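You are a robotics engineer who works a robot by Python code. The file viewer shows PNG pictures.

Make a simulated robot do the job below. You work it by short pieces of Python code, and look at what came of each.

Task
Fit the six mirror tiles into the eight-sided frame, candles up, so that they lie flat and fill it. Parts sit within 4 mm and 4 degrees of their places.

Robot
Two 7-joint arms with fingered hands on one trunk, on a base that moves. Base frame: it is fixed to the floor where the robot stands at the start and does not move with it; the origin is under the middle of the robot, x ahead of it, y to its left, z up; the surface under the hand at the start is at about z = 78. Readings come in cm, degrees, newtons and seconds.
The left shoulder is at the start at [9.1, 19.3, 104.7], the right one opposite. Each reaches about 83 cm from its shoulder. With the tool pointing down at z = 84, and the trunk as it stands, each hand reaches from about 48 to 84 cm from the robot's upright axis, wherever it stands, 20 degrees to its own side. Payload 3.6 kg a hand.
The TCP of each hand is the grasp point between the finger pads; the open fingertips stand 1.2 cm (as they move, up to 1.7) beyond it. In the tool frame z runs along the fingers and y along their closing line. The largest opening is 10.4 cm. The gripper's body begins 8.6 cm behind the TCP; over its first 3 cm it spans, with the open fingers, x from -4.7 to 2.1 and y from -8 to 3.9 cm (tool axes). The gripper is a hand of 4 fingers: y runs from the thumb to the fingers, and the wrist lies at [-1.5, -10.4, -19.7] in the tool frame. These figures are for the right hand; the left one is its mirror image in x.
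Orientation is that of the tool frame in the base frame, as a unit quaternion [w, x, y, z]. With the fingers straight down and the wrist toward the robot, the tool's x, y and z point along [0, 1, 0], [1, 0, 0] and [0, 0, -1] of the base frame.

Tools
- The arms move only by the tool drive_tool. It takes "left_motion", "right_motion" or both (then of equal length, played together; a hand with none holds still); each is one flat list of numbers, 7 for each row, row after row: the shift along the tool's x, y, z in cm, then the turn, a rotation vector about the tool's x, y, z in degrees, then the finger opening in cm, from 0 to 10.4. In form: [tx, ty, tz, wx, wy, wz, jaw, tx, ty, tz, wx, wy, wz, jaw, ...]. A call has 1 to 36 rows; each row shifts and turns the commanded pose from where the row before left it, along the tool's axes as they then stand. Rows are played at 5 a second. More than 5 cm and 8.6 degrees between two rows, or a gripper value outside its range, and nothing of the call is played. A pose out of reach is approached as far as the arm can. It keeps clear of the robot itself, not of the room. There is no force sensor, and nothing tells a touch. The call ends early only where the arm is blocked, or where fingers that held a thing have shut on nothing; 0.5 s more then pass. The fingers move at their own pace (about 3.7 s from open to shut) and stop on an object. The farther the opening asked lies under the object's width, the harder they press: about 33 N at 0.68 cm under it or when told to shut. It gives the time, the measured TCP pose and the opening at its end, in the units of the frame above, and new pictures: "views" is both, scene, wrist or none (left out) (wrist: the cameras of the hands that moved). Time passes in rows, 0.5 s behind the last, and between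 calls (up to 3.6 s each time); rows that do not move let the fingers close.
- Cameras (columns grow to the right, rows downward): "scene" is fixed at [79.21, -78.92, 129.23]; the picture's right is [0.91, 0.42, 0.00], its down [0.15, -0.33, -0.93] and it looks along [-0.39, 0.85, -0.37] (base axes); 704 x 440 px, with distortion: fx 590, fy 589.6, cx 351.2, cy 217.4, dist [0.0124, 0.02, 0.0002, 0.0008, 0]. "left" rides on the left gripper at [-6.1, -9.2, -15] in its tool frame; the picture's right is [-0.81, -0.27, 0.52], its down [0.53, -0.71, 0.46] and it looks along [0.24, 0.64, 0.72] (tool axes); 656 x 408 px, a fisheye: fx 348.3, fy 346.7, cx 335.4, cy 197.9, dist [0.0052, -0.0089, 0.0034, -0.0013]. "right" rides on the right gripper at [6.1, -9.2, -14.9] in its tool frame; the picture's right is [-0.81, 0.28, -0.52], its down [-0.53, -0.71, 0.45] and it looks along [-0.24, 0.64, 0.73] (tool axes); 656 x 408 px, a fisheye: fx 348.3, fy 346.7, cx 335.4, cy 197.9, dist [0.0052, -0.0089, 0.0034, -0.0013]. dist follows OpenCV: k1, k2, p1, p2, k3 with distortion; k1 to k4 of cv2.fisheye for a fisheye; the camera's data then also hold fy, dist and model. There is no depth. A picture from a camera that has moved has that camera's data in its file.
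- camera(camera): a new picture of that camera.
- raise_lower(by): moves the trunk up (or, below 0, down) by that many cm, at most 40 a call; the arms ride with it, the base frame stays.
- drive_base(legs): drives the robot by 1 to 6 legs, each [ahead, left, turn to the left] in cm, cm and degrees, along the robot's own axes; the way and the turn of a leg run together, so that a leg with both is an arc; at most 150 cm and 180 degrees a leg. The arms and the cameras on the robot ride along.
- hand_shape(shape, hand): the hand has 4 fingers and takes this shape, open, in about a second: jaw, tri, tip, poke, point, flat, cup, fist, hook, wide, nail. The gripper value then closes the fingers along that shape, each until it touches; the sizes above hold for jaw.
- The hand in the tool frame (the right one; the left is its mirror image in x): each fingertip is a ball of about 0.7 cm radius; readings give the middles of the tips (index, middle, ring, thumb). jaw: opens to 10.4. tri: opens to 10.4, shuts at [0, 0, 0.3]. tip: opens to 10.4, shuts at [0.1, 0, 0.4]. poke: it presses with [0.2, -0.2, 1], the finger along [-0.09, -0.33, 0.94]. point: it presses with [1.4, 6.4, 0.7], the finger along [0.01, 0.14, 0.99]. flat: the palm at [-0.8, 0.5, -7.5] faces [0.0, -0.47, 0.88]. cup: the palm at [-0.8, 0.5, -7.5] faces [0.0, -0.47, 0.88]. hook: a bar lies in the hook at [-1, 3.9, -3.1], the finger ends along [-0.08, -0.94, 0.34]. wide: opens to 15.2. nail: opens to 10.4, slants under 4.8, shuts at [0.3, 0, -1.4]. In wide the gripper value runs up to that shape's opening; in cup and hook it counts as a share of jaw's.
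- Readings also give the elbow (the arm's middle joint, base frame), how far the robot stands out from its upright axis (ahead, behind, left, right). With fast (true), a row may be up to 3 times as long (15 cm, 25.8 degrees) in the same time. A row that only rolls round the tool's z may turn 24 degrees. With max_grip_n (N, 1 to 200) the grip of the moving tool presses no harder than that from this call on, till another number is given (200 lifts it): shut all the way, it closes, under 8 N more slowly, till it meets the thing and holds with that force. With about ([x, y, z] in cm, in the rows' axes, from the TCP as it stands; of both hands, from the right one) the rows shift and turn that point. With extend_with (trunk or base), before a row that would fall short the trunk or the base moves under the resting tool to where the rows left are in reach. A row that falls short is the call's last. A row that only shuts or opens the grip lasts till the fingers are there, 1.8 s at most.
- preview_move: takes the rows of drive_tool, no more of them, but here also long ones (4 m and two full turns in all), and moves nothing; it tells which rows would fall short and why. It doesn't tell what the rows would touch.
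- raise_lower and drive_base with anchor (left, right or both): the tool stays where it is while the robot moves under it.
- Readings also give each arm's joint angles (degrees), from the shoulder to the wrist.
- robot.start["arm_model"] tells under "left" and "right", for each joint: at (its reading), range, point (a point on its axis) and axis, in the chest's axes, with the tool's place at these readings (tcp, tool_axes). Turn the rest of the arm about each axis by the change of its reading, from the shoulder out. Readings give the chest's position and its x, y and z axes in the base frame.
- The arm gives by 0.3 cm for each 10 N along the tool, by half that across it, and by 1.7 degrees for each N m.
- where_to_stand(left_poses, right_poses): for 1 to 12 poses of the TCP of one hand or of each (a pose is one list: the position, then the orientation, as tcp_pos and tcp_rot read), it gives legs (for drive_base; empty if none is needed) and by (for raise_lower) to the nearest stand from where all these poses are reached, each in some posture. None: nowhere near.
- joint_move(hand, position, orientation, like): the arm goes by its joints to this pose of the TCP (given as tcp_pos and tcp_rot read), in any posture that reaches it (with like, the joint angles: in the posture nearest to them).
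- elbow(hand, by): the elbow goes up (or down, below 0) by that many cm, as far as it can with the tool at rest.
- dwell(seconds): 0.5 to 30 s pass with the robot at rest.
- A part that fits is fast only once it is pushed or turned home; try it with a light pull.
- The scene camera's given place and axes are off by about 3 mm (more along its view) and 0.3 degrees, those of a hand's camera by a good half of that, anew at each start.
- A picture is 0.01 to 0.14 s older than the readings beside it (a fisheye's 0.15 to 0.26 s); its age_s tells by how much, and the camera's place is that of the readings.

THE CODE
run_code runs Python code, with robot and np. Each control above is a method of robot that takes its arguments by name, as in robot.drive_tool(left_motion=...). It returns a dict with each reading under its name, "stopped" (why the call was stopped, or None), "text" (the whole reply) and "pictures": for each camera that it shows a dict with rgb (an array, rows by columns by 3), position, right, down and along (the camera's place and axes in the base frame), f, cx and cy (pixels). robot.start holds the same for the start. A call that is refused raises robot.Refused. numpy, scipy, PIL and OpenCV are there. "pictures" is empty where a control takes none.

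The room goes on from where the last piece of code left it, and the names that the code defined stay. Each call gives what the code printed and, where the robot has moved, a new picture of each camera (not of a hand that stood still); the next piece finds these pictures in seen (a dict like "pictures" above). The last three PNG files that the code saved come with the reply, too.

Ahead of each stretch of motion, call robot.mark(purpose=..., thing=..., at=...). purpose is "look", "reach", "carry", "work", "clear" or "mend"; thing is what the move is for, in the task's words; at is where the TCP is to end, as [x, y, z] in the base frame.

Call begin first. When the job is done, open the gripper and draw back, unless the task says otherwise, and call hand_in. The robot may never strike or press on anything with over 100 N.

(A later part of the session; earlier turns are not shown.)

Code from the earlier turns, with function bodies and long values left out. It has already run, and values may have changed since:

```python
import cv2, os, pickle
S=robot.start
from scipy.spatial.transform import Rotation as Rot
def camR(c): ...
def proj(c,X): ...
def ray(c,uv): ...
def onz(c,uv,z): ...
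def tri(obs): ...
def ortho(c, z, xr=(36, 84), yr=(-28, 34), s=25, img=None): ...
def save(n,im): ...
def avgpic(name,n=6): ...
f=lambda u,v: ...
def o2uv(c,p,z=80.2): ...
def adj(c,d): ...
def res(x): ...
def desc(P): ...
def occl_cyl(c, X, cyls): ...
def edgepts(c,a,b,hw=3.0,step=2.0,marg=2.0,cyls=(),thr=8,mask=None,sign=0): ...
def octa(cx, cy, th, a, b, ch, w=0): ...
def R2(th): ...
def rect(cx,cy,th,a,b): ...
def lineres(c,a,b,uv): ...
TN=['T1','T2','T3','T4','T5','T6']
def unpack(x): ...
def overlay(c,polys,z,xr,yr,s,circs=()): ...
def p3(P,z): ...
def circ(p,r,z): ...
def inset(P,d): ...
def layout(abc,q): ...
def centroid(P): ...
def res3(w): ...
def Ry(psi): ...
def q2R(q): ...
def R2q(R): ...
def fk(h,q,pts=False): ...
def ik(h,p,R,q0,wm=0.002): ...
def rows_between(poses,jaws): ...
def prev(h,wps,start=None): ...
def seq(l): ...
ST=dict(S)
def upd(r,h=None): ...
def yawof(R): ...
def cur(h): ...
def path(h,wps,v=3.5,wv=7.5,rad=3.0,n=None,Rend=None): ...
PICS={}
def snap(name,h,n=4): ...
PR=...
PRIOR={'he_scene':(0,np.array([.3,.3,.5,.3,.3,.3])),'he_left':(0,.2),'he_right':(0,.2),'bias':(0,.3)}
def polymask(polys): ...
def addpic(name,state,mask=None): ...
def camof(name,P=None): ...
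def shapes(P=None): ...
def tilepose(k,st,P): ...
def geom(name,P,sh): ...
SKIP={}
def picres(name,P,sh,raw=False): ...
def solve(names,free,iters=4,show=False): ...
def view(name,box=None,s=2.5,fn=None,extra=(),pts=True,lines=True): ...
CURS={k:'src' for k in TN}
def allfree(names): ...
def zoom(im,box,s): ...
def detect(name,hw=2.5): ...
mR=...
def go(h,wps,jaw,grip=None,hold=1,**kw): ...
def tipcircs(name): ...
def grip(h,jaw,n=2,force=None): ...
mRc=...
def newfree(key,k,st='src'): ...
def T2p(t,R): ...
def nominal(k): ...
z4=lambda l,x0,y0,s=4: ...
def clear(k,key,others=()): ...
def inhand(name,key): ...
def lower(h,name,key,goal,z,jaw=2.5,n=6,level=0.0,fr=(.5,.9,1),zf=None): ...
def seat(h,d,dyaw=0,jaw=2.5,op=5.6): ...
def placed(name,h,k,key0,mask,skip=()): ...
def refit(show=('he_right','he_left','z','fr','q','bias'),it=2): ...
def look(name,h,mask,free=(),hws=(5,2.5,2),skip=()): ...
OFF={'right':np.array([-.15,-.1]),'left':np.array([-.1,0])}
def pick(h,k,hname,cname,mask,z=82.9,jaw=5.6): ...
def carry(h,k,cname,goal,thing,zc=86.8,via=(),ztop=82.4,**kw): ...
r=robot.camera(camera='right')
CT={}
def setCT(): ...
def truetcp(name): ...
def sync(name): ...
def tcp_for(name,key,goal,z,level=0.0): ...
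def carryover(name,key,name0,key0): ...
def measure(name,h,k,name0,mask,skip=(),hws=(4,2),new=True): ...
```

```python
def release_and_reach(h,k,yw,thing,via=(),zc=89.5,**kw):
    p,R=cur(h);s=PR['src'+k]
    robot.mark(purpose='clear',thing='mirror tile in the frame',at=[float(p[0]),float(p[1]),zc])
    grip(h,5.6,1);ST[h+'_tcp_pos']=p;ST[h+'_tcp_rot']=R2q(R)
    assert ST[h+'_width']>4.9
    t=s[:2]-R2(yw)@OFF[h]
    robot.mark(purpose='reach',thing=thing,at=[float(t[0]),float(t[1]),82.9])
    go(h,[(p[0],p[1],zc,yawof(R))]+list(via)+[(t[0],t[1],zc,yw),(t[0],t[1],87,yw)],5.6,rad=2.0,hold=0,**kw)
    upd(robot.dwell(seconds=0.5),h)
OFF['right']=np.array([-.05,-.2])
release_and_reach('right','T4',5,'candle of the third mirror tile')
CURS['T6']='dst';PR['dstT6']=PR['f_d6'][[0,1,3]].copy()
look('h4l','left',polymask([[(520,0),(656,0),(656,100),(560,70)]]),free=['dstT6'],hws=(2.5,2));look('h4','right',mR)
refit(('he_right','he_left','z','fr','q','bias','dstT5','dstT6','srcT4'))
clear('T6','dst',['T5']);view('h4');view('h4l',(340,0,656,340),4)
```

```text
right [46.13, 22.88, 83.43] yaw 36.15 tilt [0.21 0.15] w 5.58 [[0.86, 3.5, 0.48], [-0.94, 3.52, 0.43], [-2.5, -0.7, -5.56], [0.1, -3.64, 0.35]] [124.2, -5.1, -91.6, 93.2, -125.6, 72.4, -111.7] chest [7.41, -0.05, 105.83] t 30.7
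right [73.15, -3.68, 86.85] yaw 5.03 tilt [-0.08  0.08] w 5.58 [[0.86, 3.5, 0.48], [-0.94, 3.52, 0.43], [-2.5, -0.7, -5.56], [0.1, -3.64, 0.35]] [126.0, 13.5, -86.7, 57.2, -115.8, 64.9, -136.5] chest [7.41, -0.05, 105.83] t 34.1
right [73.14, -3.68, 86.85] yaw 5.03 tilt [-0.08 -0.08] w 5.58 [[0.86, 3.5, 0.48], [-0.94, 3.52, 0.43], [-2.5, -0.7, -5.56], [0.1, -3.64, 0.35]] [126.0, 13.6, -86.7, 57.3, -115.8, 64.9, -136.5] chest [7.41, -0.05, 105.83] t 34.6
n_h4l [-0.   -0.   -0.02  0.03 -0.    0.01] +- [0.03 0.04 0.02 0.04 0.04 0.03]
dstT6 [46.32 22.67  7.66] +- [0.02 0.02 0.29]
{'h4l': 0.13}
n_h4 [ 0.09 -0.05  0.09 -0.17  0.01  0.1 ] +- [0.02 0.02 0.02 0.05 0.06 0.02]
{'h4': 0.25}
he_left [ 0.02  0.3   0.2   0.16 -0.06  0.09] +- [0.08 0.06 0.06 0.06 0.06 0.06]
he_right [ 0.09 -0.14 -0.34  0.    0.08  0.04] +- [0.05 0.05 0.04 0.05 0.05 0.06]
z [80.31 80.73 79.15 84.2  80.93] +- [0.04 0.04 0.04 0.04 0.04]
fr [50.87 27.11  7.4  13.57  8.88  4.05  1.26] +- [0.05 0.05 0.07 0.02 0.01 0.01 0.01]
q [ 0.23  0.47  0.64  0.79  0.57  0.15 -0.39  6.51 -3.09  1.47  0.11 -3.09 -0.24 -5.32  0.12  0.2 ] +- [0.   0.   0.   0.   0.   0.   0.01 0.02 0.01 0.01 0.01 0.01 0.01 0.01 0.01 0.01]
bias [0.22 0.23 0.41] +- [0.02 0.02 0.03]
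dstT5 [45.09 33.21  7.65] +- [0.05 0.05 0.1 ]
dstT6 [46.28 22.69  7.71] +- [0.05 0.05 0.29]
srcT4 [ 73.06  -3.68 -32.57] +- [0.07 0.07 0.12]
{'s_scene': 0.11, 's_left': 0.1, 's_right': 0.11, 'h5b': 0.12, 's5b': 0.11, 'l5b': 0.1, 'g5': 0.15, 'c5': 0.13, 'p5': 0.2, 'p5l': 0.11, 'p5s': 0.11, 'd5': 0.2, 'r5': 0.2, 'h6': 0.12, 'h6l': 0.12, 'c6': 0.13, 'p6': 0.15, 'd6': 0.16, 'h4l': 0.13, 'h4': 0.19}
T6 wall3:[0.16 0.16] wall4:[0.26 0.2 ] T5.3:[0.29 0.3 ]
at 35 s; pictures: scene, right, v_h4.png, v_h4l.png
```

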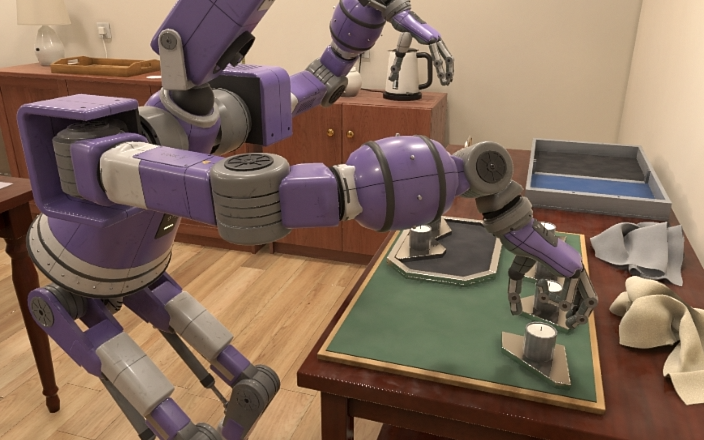

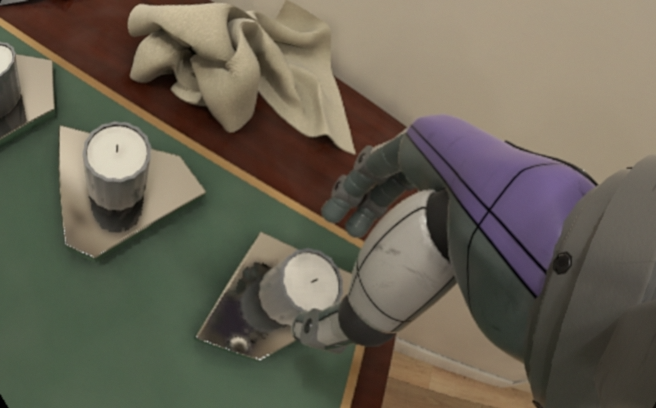

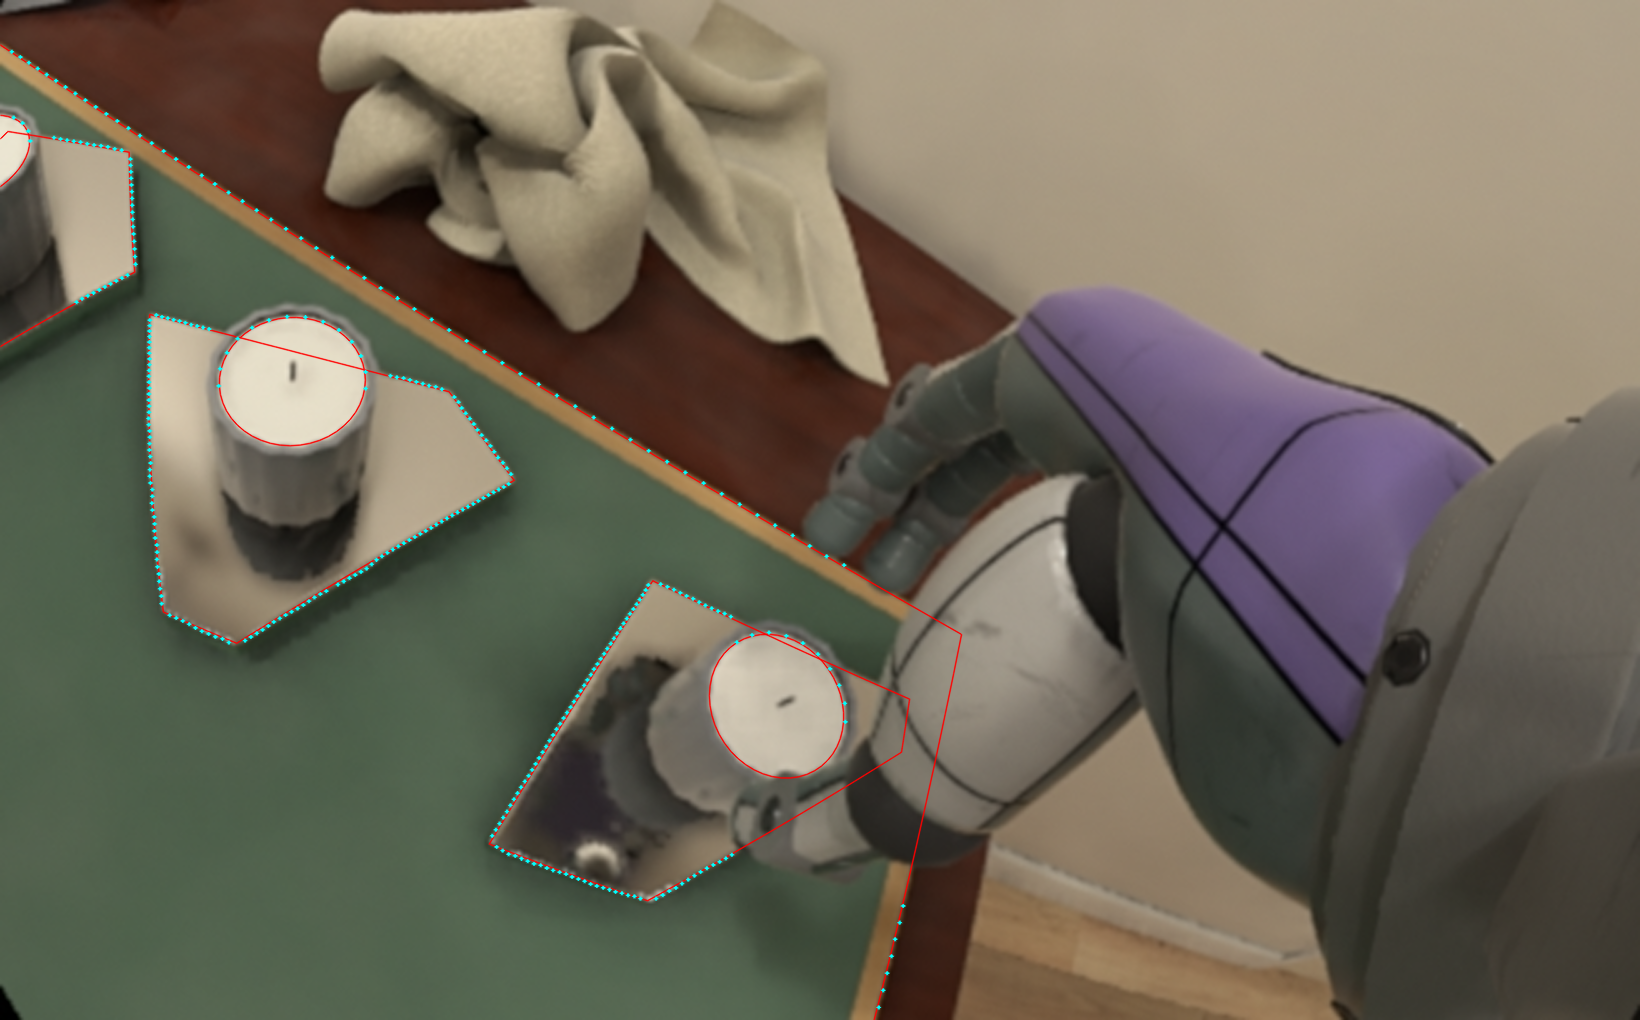

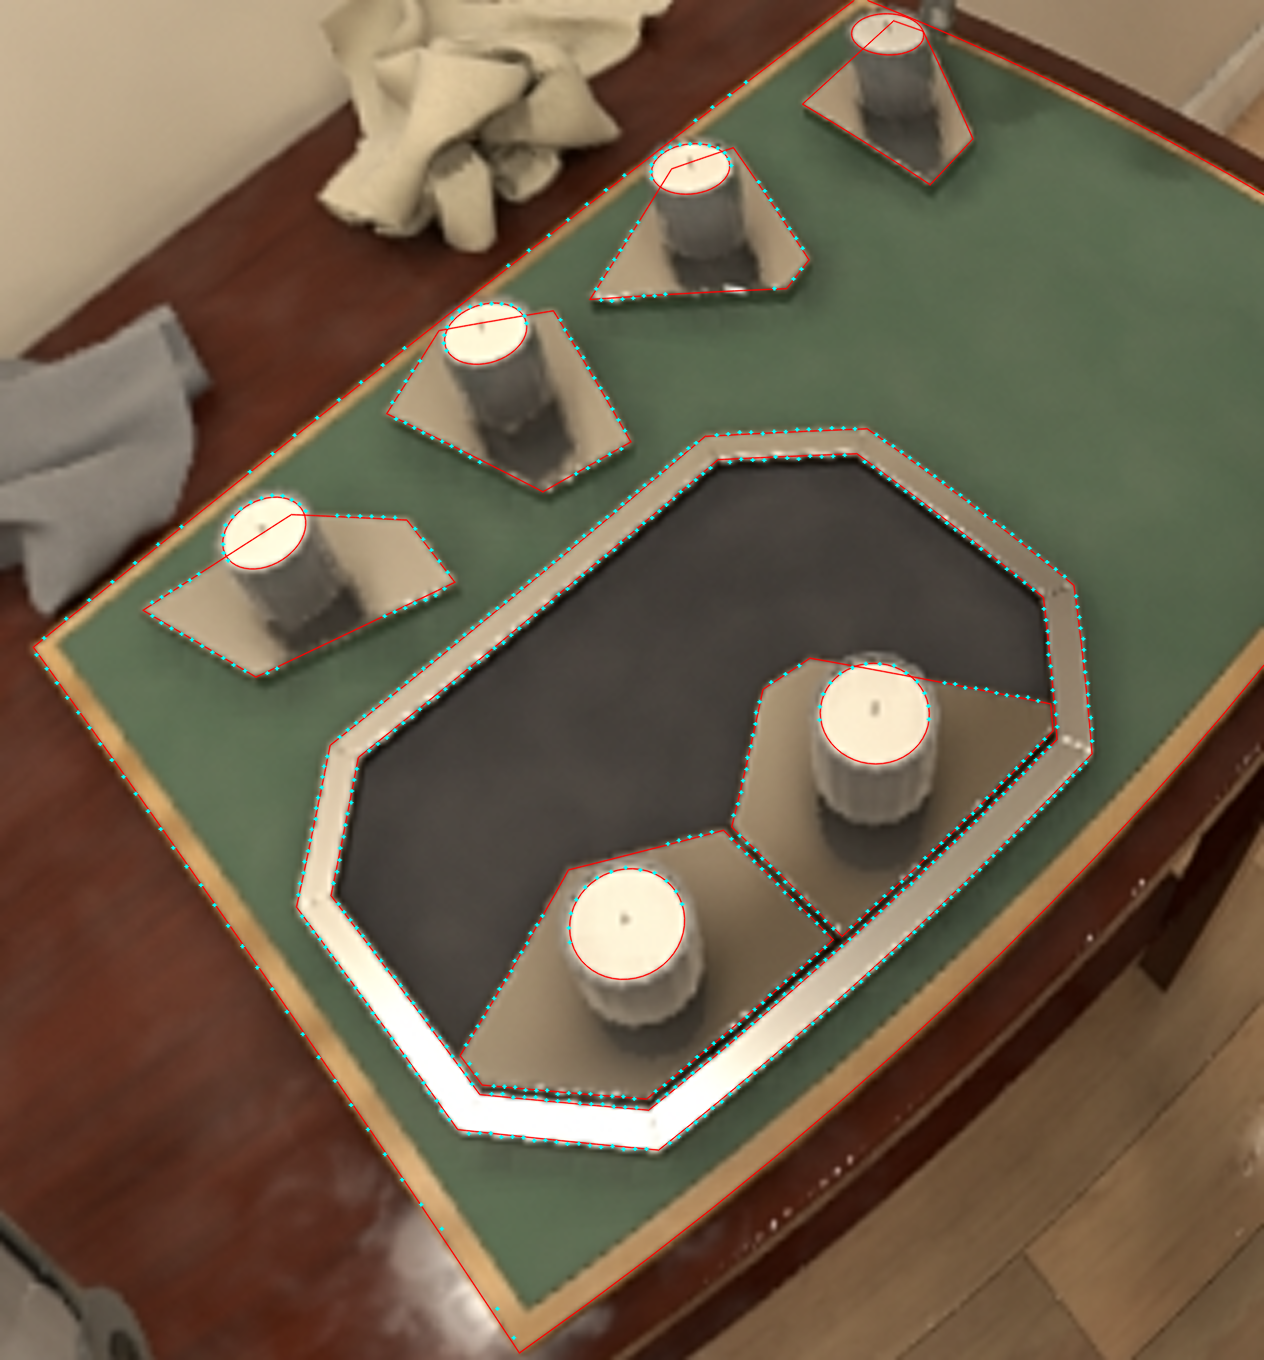

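```python
def polydist(P,c): return -cv2.pointPolygonTest(P.astype(np.float32),(float(c[0]),float(c[1])),True)
def sweep(h,k,cname,ps):
    p0,Ra=truetcp(cname);t,R=tilepose(k,'f_'+cname,PR);X=(p3(shapes()[0][k],-1)@R.T+t-p0)@Ra;o={}
    for (pa,A),(pb,B) in zip(ps[:-1],ps[1:]):
        for f in (0,.5,1):
            Y=(X@A.T+pa)*(1-f)+(X@B.T+pb)*f
            for kk in TN:
                if kk==k: continue
                c,_=tilepose(kk,CURS[kk],PR);d=max(polydist(Y[:,:2],c)-2.15,Y[:,2].min()-(c[2]+4.7));o[kk]=min(o.get(kk,99),round(d,1))
    return o
def carry(h,k,cname,goal,thing,zc=86.8,via=(),ztop=82.4,dry=False,**kw):
    sync(cname);pn,yw,Rn=tcp_for(cname,'f_'+cname,goal,ztop);p,R=cur(h);print('to',pn,yw)
    wps=[(p[0],p[1],zc,yawof(R))]+list(via)+[(pn[0],pn[1],zc,yw),(*pn,yw)];kw=dict(dict(rad=1.6,v=3,Rend=Rn),**kw)
    ps=path(h,wps,**kw);o=sweep(h,k,cname,ps);print('rows',len(ps)-1,'clear of candles',o)
    if dry: return ps
    assert min(o.values())>0.7
    robot.mark(purpose='carry',thing=thing,at=[float(pn[0]),float(pn[1]),83.5])
    go(h,wps,2.5,hold=0,**kw);upd(robot.dwell(seconds=0.5),h)
pick('right','T4','h4','c4',mRc);view('c4')
ih=inhand('c4','f_c4');assert 3<ST['right_width']<3.8 and np.hypot(*ih[:2])<.5
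carry('right','T4','c4',nominal('T4')+[.03,-.02,0],'third mirror tile into the frame')
measure('p4','right','T4','c4',mRc);view('p4')
```

```text
delta [-0.06 -0.04 -3.91]
right [73.04, -3.66, 82.99] yaw 5.03 tilt [-0.08 -0.08] w 3.46 [[0.88, 2.22, 0.39], [-0.78, 2.35, 0.45], [-2.51, -0.61, -6.31], [0.03, -2.74, 0.33]] [122.6, 13.8, -88.3, 57.7, -118.2, 61.5, -134.6] chest [7.42, -0.05, 105.82] t 37.5
n_c4 [-0.07  0.08  0.05 -0.06  0.06  0.06] +- [0.02 0.02 0.02 0.05 0.06 0.03]
f_c4 [ 72.98  -3.66  80.33 -32.44  -0.02  -0.04] +- [0.02 0.01 0.02 0.16 0.28 0.22]
{'c4': 0.15}
src [ 73.06  -3.68 -32.57] in hand [ -0.11  -0.16  -2.55 -37.53  -0.08  -0.17]
to [51.4  16.87 84.95] 44.92846370554023
rows 14 clear of candles {'T1': 19.3, 'T2': 11.3, 'T3': 2.8, 'T5': 11.0, 'T6': 1.9}
right [51.37, 16.78, 84.86] yaw 44.97 tilt [-0.19 -0.17] w 3.33 [[0.89, 2.22, 0.44], [-1.07, 2.4, 0.43], [-2.48, -0.43, -6.54], [0.0, -2.61, 0.33]] [124.0, 6.9, -88.2, 93.3, -117.2, 64.9, -133.0] chest [7.42, -0.05, 105.82] t 40.7
right [51.38, 16.77, 84.87] yaw 44.97 tilt [-0.19 -0.17] w 3.33 [[0.89, 2.22, 0.44], [-1.07, 2.4, 0.43], [-2.48, -0.43, -6.54], [0.0, -2.61, 0.33]] [124.0, 6.9, -88.1, 93.3, -117.2, 64.9, -133.0] chest [7.42, -0.05, 105.82] t 41.2
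rigid [51.4  16.72 82.36  7.36  0.02  0.13]
n_p4 [-0.05  0.03 -0.11 -0.01  0.09 -0.  ] +- [0.01 0.02 0.01 0.03 0.03 0.03]
f_p4 [51.47 16.69 82.3   6.9   0.14 -0.08] +- [0.02 0.01 0.03 0.18 0.28 0.34]
{'p4': 0.2}
in hand [ -0.11  -0.16  -2.55 -37.53  -0.08  -0.17] -> [ -0.07  -0.23  -2.62 -38.    -0.13  -0.43] nominal [51.4 16.7  7.4]
T4 wall1:[0.11 0.12] wall2:[0.14 0.22] wall3:[0.25 0.29] T6.2:[0.25 0.12]
at 41 s; pictures: scene, right, v_c4.png, v_p4.png
```

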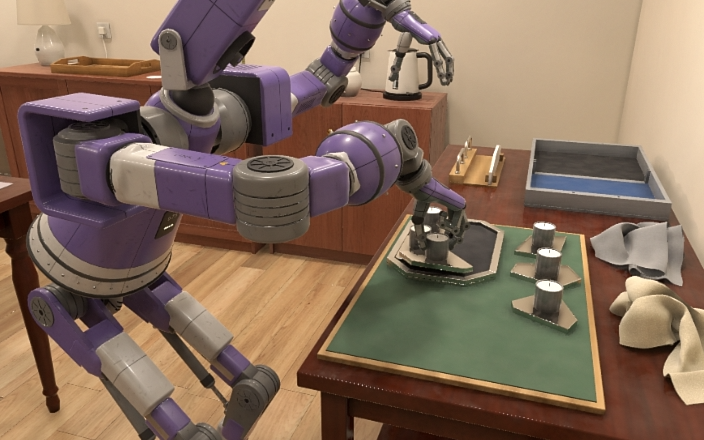

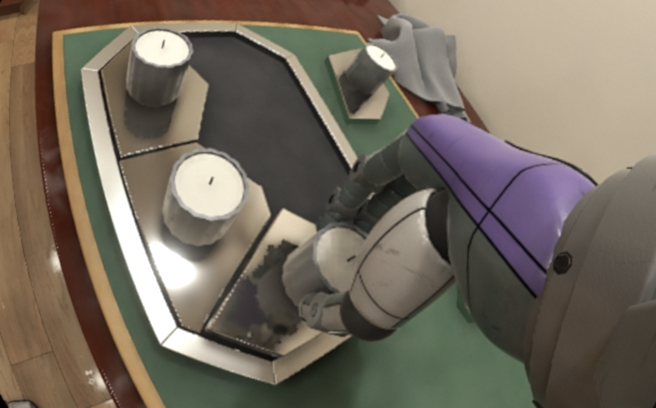

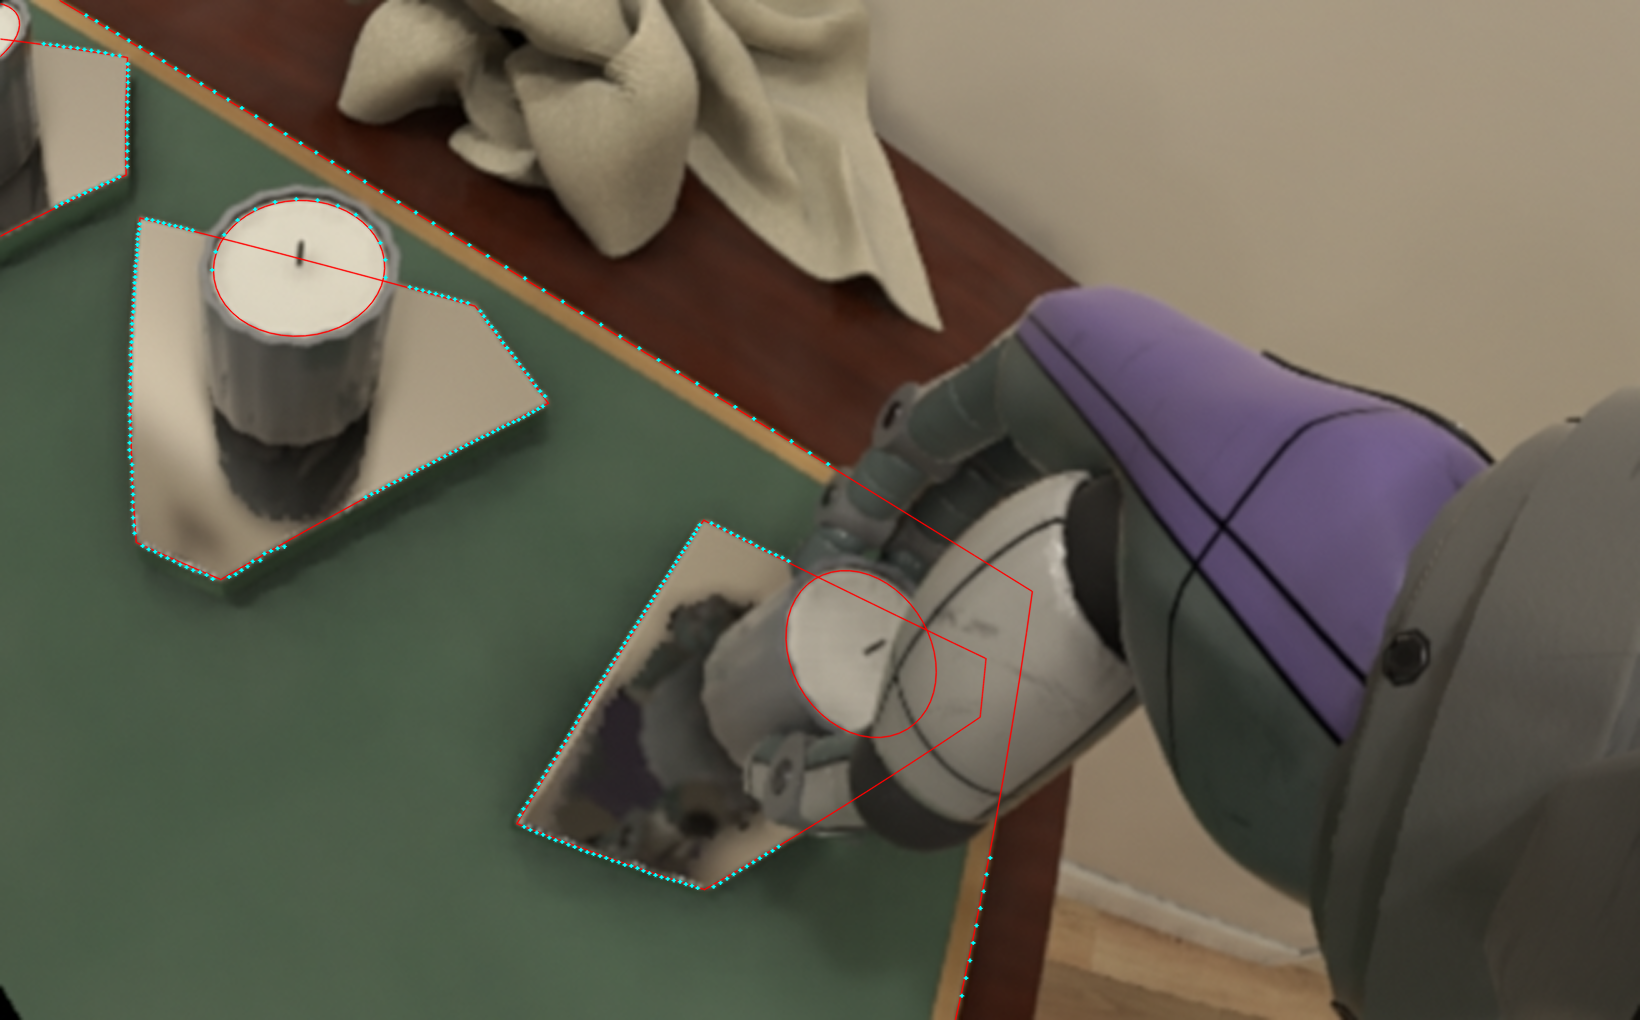

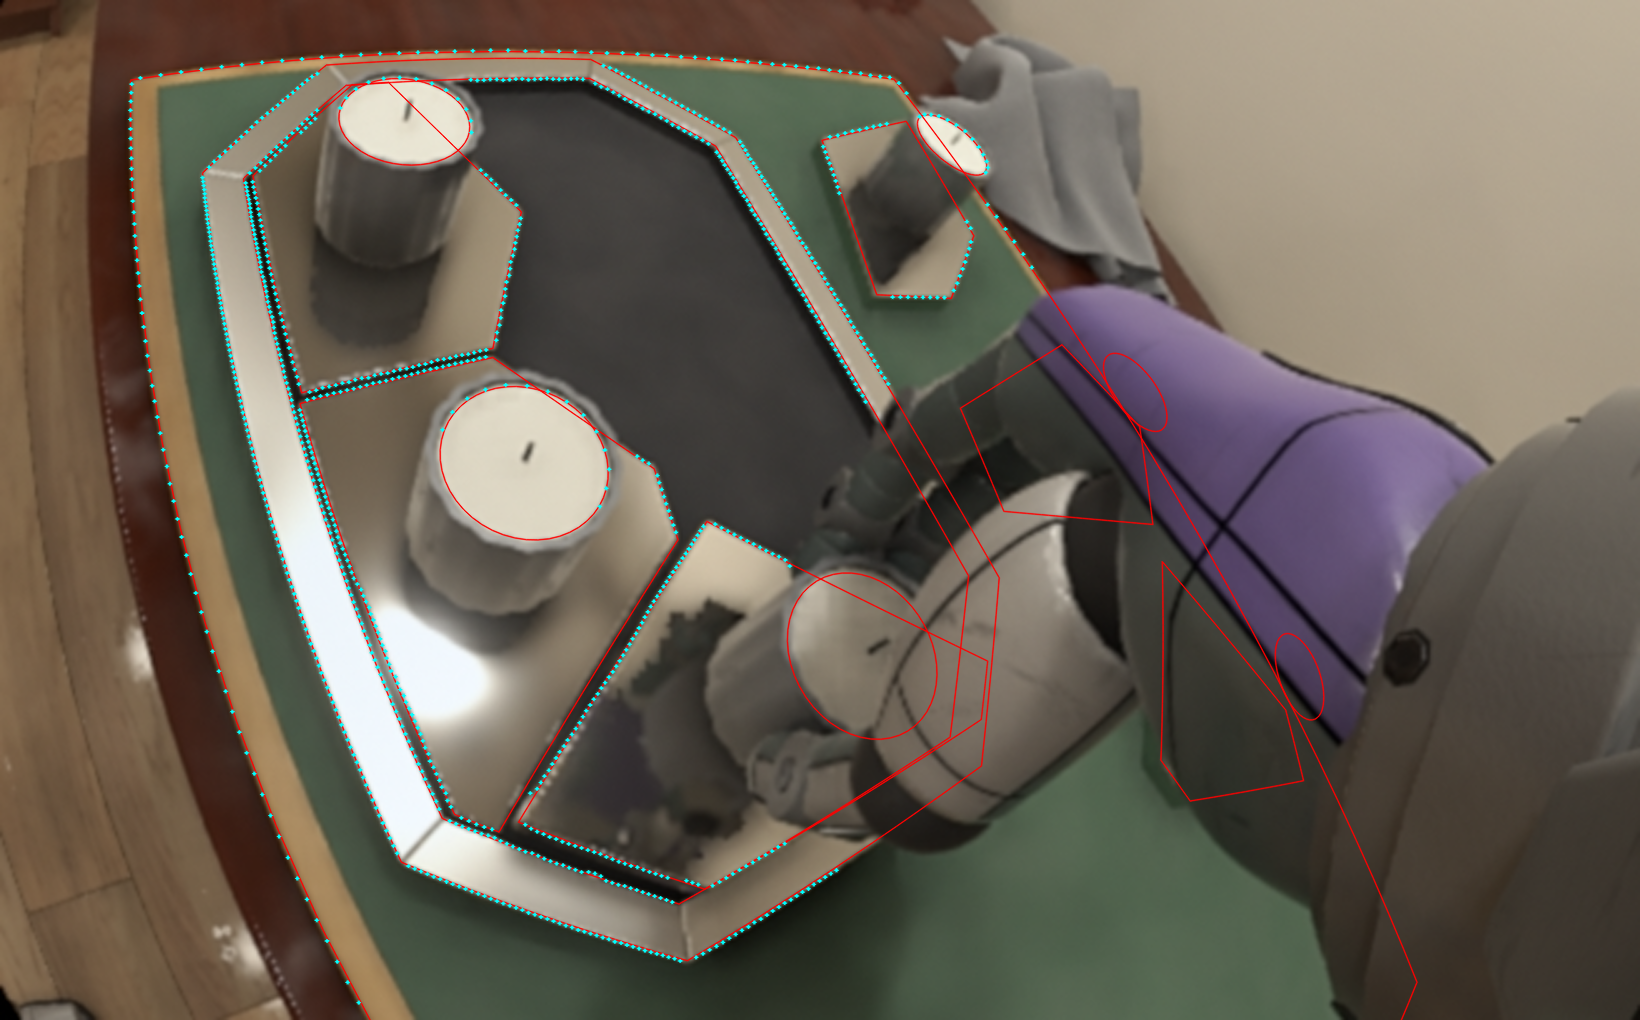

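```python
lower('right','p4','f_p4',np.array([51.44,16.67,7.25]),80.88)
measure('d4','right','T4','p4',mRc);view('d4',(130,130,500,408),4,pts=False,lines=False)
save('a.png',zoom(avgpic('scene')['rgb'],(370,195,520,295),9))
```

```text
delta [-0.03 -0.02 -1.42] [0.   0.   0.35] to [51.34 16.89 83.5 ]
right [51.37, 16.65, 83.6] yaw 45.44 tilt [-0.19 -0.17] w 3.3 [[0.89, 2.22, 0.44], [-1.07, 2.4, 0.43], [-2.48, -0.43, -6.54], [0.0, -2.61, 0.33]] [122.7, 7.1, -89.1, 93.3, -118.5, 63.6, -133.3] chest [7.39, -0.04, 105.83] t 42.9
right [51.36, 16.65, 83.57] yaw 45.33 tilt [-0.11  0.04] w 3.3 [[0.89, 2.22, 0.44], [-1.07, 2.4, 0.43], [-2.48, -0.43, -6.54], [0.0, -2.61, 0.33]] [122.7, 7.2, -89.1, 93.3, -118.6, 63.6, -133.1] chest [7.41, -0.04, 105.83] t 43.4
rigid [51.48 16.62 80.94  7.31  0.13 -0.13]
n_d4 [ 0.07  0.08  0.04  0.02 -0.    0.05] +- [0.01 0.01 0.01 0.03 0.03 0.03]
f_d4 [51.49 16.63 80.91  7.55  0.64 -0.51] +- [0.01 0.01 0.03 0.16 0.27 0.34]
{'d4': 0.22}
in hand [ -0.07  -0.23  -2.62 -38.    -0.13  -0.43] -> [ -0.06  -0.24  -2.66 -37.77  -0.02  -1.08] nominal [51.4 16.7  7.4]
T4 wall1:[0.09 0.09] wall2:[0.14 0.11] wall3:[0.21 0.2 ] T6.2:[0.27 0.25]
at 43 s; pictures: scene, right, v_d4.png, a.png
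```

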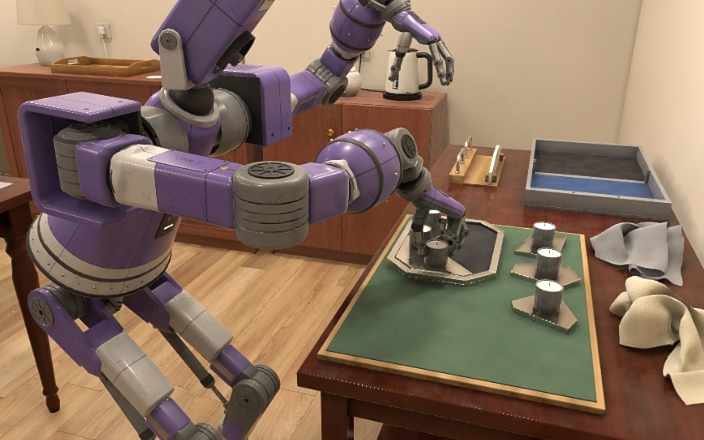

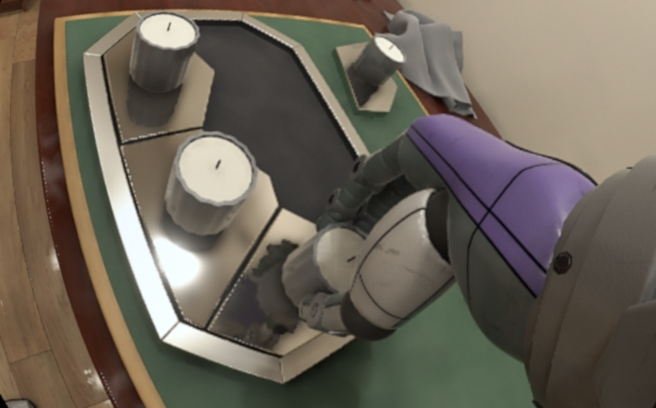

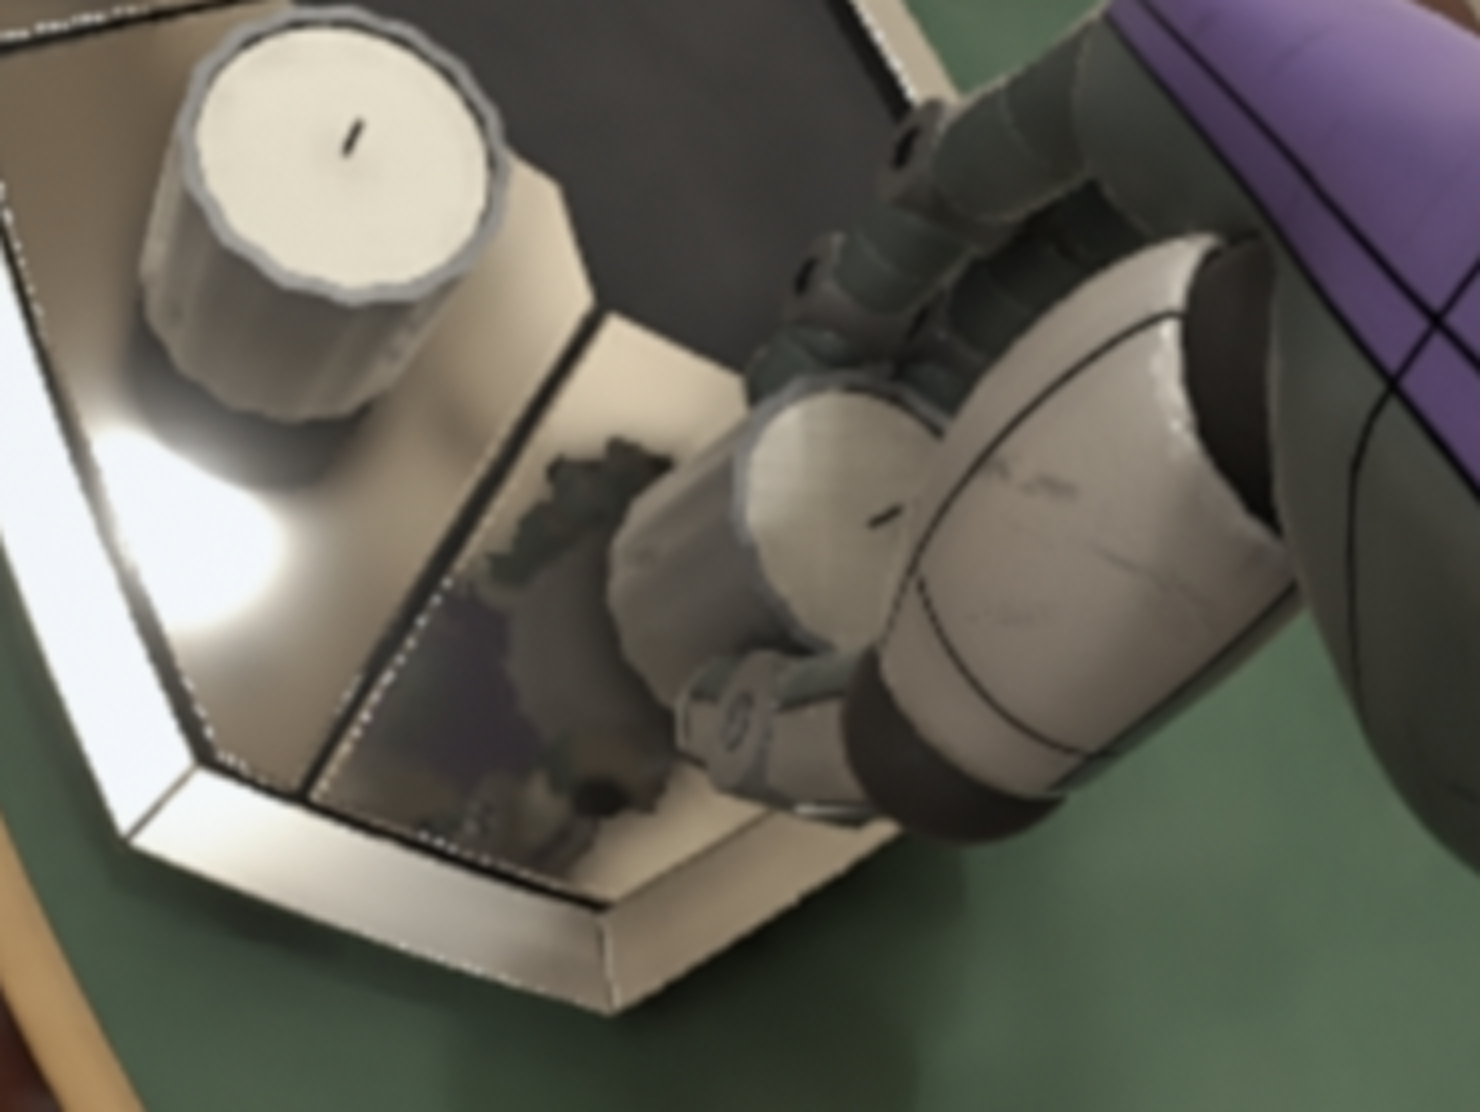

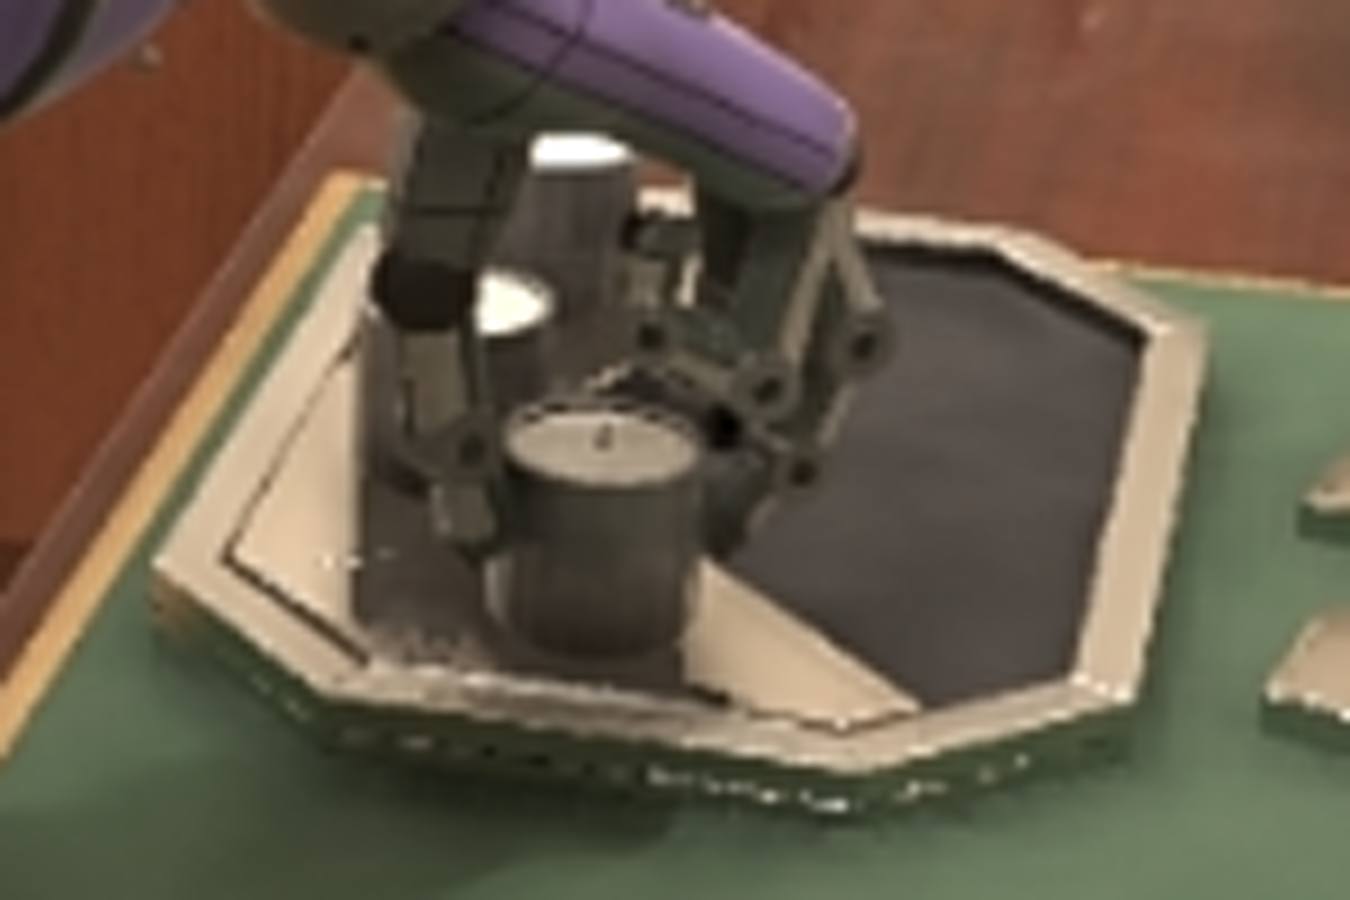

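```python
release_and_reach('right','T3',17,'candle of the fourth mirror tile')
CURS['T4']='dst';PR['dstT4']=PR['f_d4'][[0,1,3]].copy()
look('h3l','left',polymask([[(470,0),(656,0),(656,100),(560,80),(490,50)]]),free=['dstT4'],hws=(2.5,2));look('h3','right',mR)
refit(('he_right','he_left','z','fr','q','bias','dstT5','dstT6','dstT4','srcT3'))
clear('T4','dst',['T6']);view('h3');view('h3l',(340,0,656,340),4)
```

```text
right [51.38, 16.62, 83.61] yaw 45.33 tilt [-0.21  0.09] w 5.54 [[0.89, 3.48, 0.41], [-0.93, 3.43, 0.38], [-2.46, -0.76, -5.61], [0.05, -3.62, 0.31]] [122.7, 7.2, -89.1, 93.3, -118.5, 63.6, -133.2] chest [7.41, -0.05, 105.83] t 44.9
right [72.34, 10.32, 87.14] yaw 16.93 tilt [ 0.09 -0.07] w 5.54 [[0.89, 3.48, 0.41], [-0.93, 3.43, 0.38], [-2.46, -0.76, -5.61], [0.05, -3.62, 0.31]] [126.4, -9.3, -85.3, 33.1, -110.8, 60.0, -150.4] chest [7.4, -0.05, 105.83] t 47.6
right [72.35, 10.33, 87.13] yaw 16.93 tilt [ 0.25 -0.04] w 5.54 [[0.89, 3.48, 0.41], [-0.93, 3.43, 0.38], [-2.46, -0.76, -5.61], [0.05, -3.62, 0.31]] [126.3, -9.2, -85.4, 33.2, -110.8, 60.0, -150.3] chest [7.41, -0.05, 105.83] t 48.1
n_h3l [-0.    0.   -0.02  0.02 -0.    0.02] +- [0.03 0.04 0.02 0.03 0.04 0.03]
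dstT4 [51.49 16.63  8.28] +- [0.03 0.02 0.4 ]
{'h3l': 0.15}
n_h3 [-0.03 -0.03  0.1  -0.04 -0.03  0.09] +- [0.02 0.02 0.01 0.04 0.04 0.02]
{'h3': 0.22}
he_left [-0.01  0.32  0.23  0.16 -0.1   0.09] +- [0.07 0.05 0.06 0.05 0.05 0.06]
he_right [ 0.06 -0.13 -0.32 -0.01  0.1   0.06] +- [0.04 0.04 0.04 0.04 0.04 0.05]
z [80.31 80.71 79.13 84.19 80.91] +- [0.03 0.03 0.03 0.03 0.03]
fr [50.86 27.12  7.41 13.58  8.88  4.05  1.26] +- [0.05 0.05 0.06 0.02 0.01 0.01 0.  ]
q [ 0.23  0.47  0.64  0.79  0.57  0.15 -0.39  6.52 -3.1   1.49  0.1  -3.09 -0.25 -5.33  0.14  0.19] +- [0.   0.   0.   0.   0.   0.   0.01 0.01 0.01 0.01 0.01 0.01 0.01 0.01 0.01 0.01]
bias [0.24 0.24 0.44] +- [0.02 0.02 0.02]
dstT4 [51.44 16.65  8.23] +- [0.05 0.05 0.2 ]
dstT5 [45.09 33.23  7.74] +- [0.05 0.05 0.09]
dstT6 [46.25 22.73  8.06] +- [0.05 0.04 0.11]
srcT3 [72.22 10.3  27.53] +- [0.06 0.06 0.1 ]
{'s_scene': 0.11, 's_left': 0.1, 's_right': 0.12, 'h5b': 0.14, 's5b': 0.11, 'l5b': 0.1, 'g5': 0.15, 'c5': 0.12, 'p5': 0.2, 'p5l': 0.11, 'p5s': 0.11, 'd5': 0.2, 'r5': 0.22, 'h6': 0.12, 'h6l': 0.11, 'c6': 0.14, 'p6': 0.14, 'd6': 0.16, 'h4l': 0.13, 'h4': 0.18, 'c4': 0.13, 'p4': 0.16, 'd4': 0.17, 'h3l': 0.15, 'h3': 0.17}
T4 wall1:[0.18 0.15] wall2:[0.23 0.1 ] wall3:[0.19 0.13] T6.2:[0.26 0.28]
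at 48 s; pictures: scene, right, v_h3.png, v_h3l.png
```

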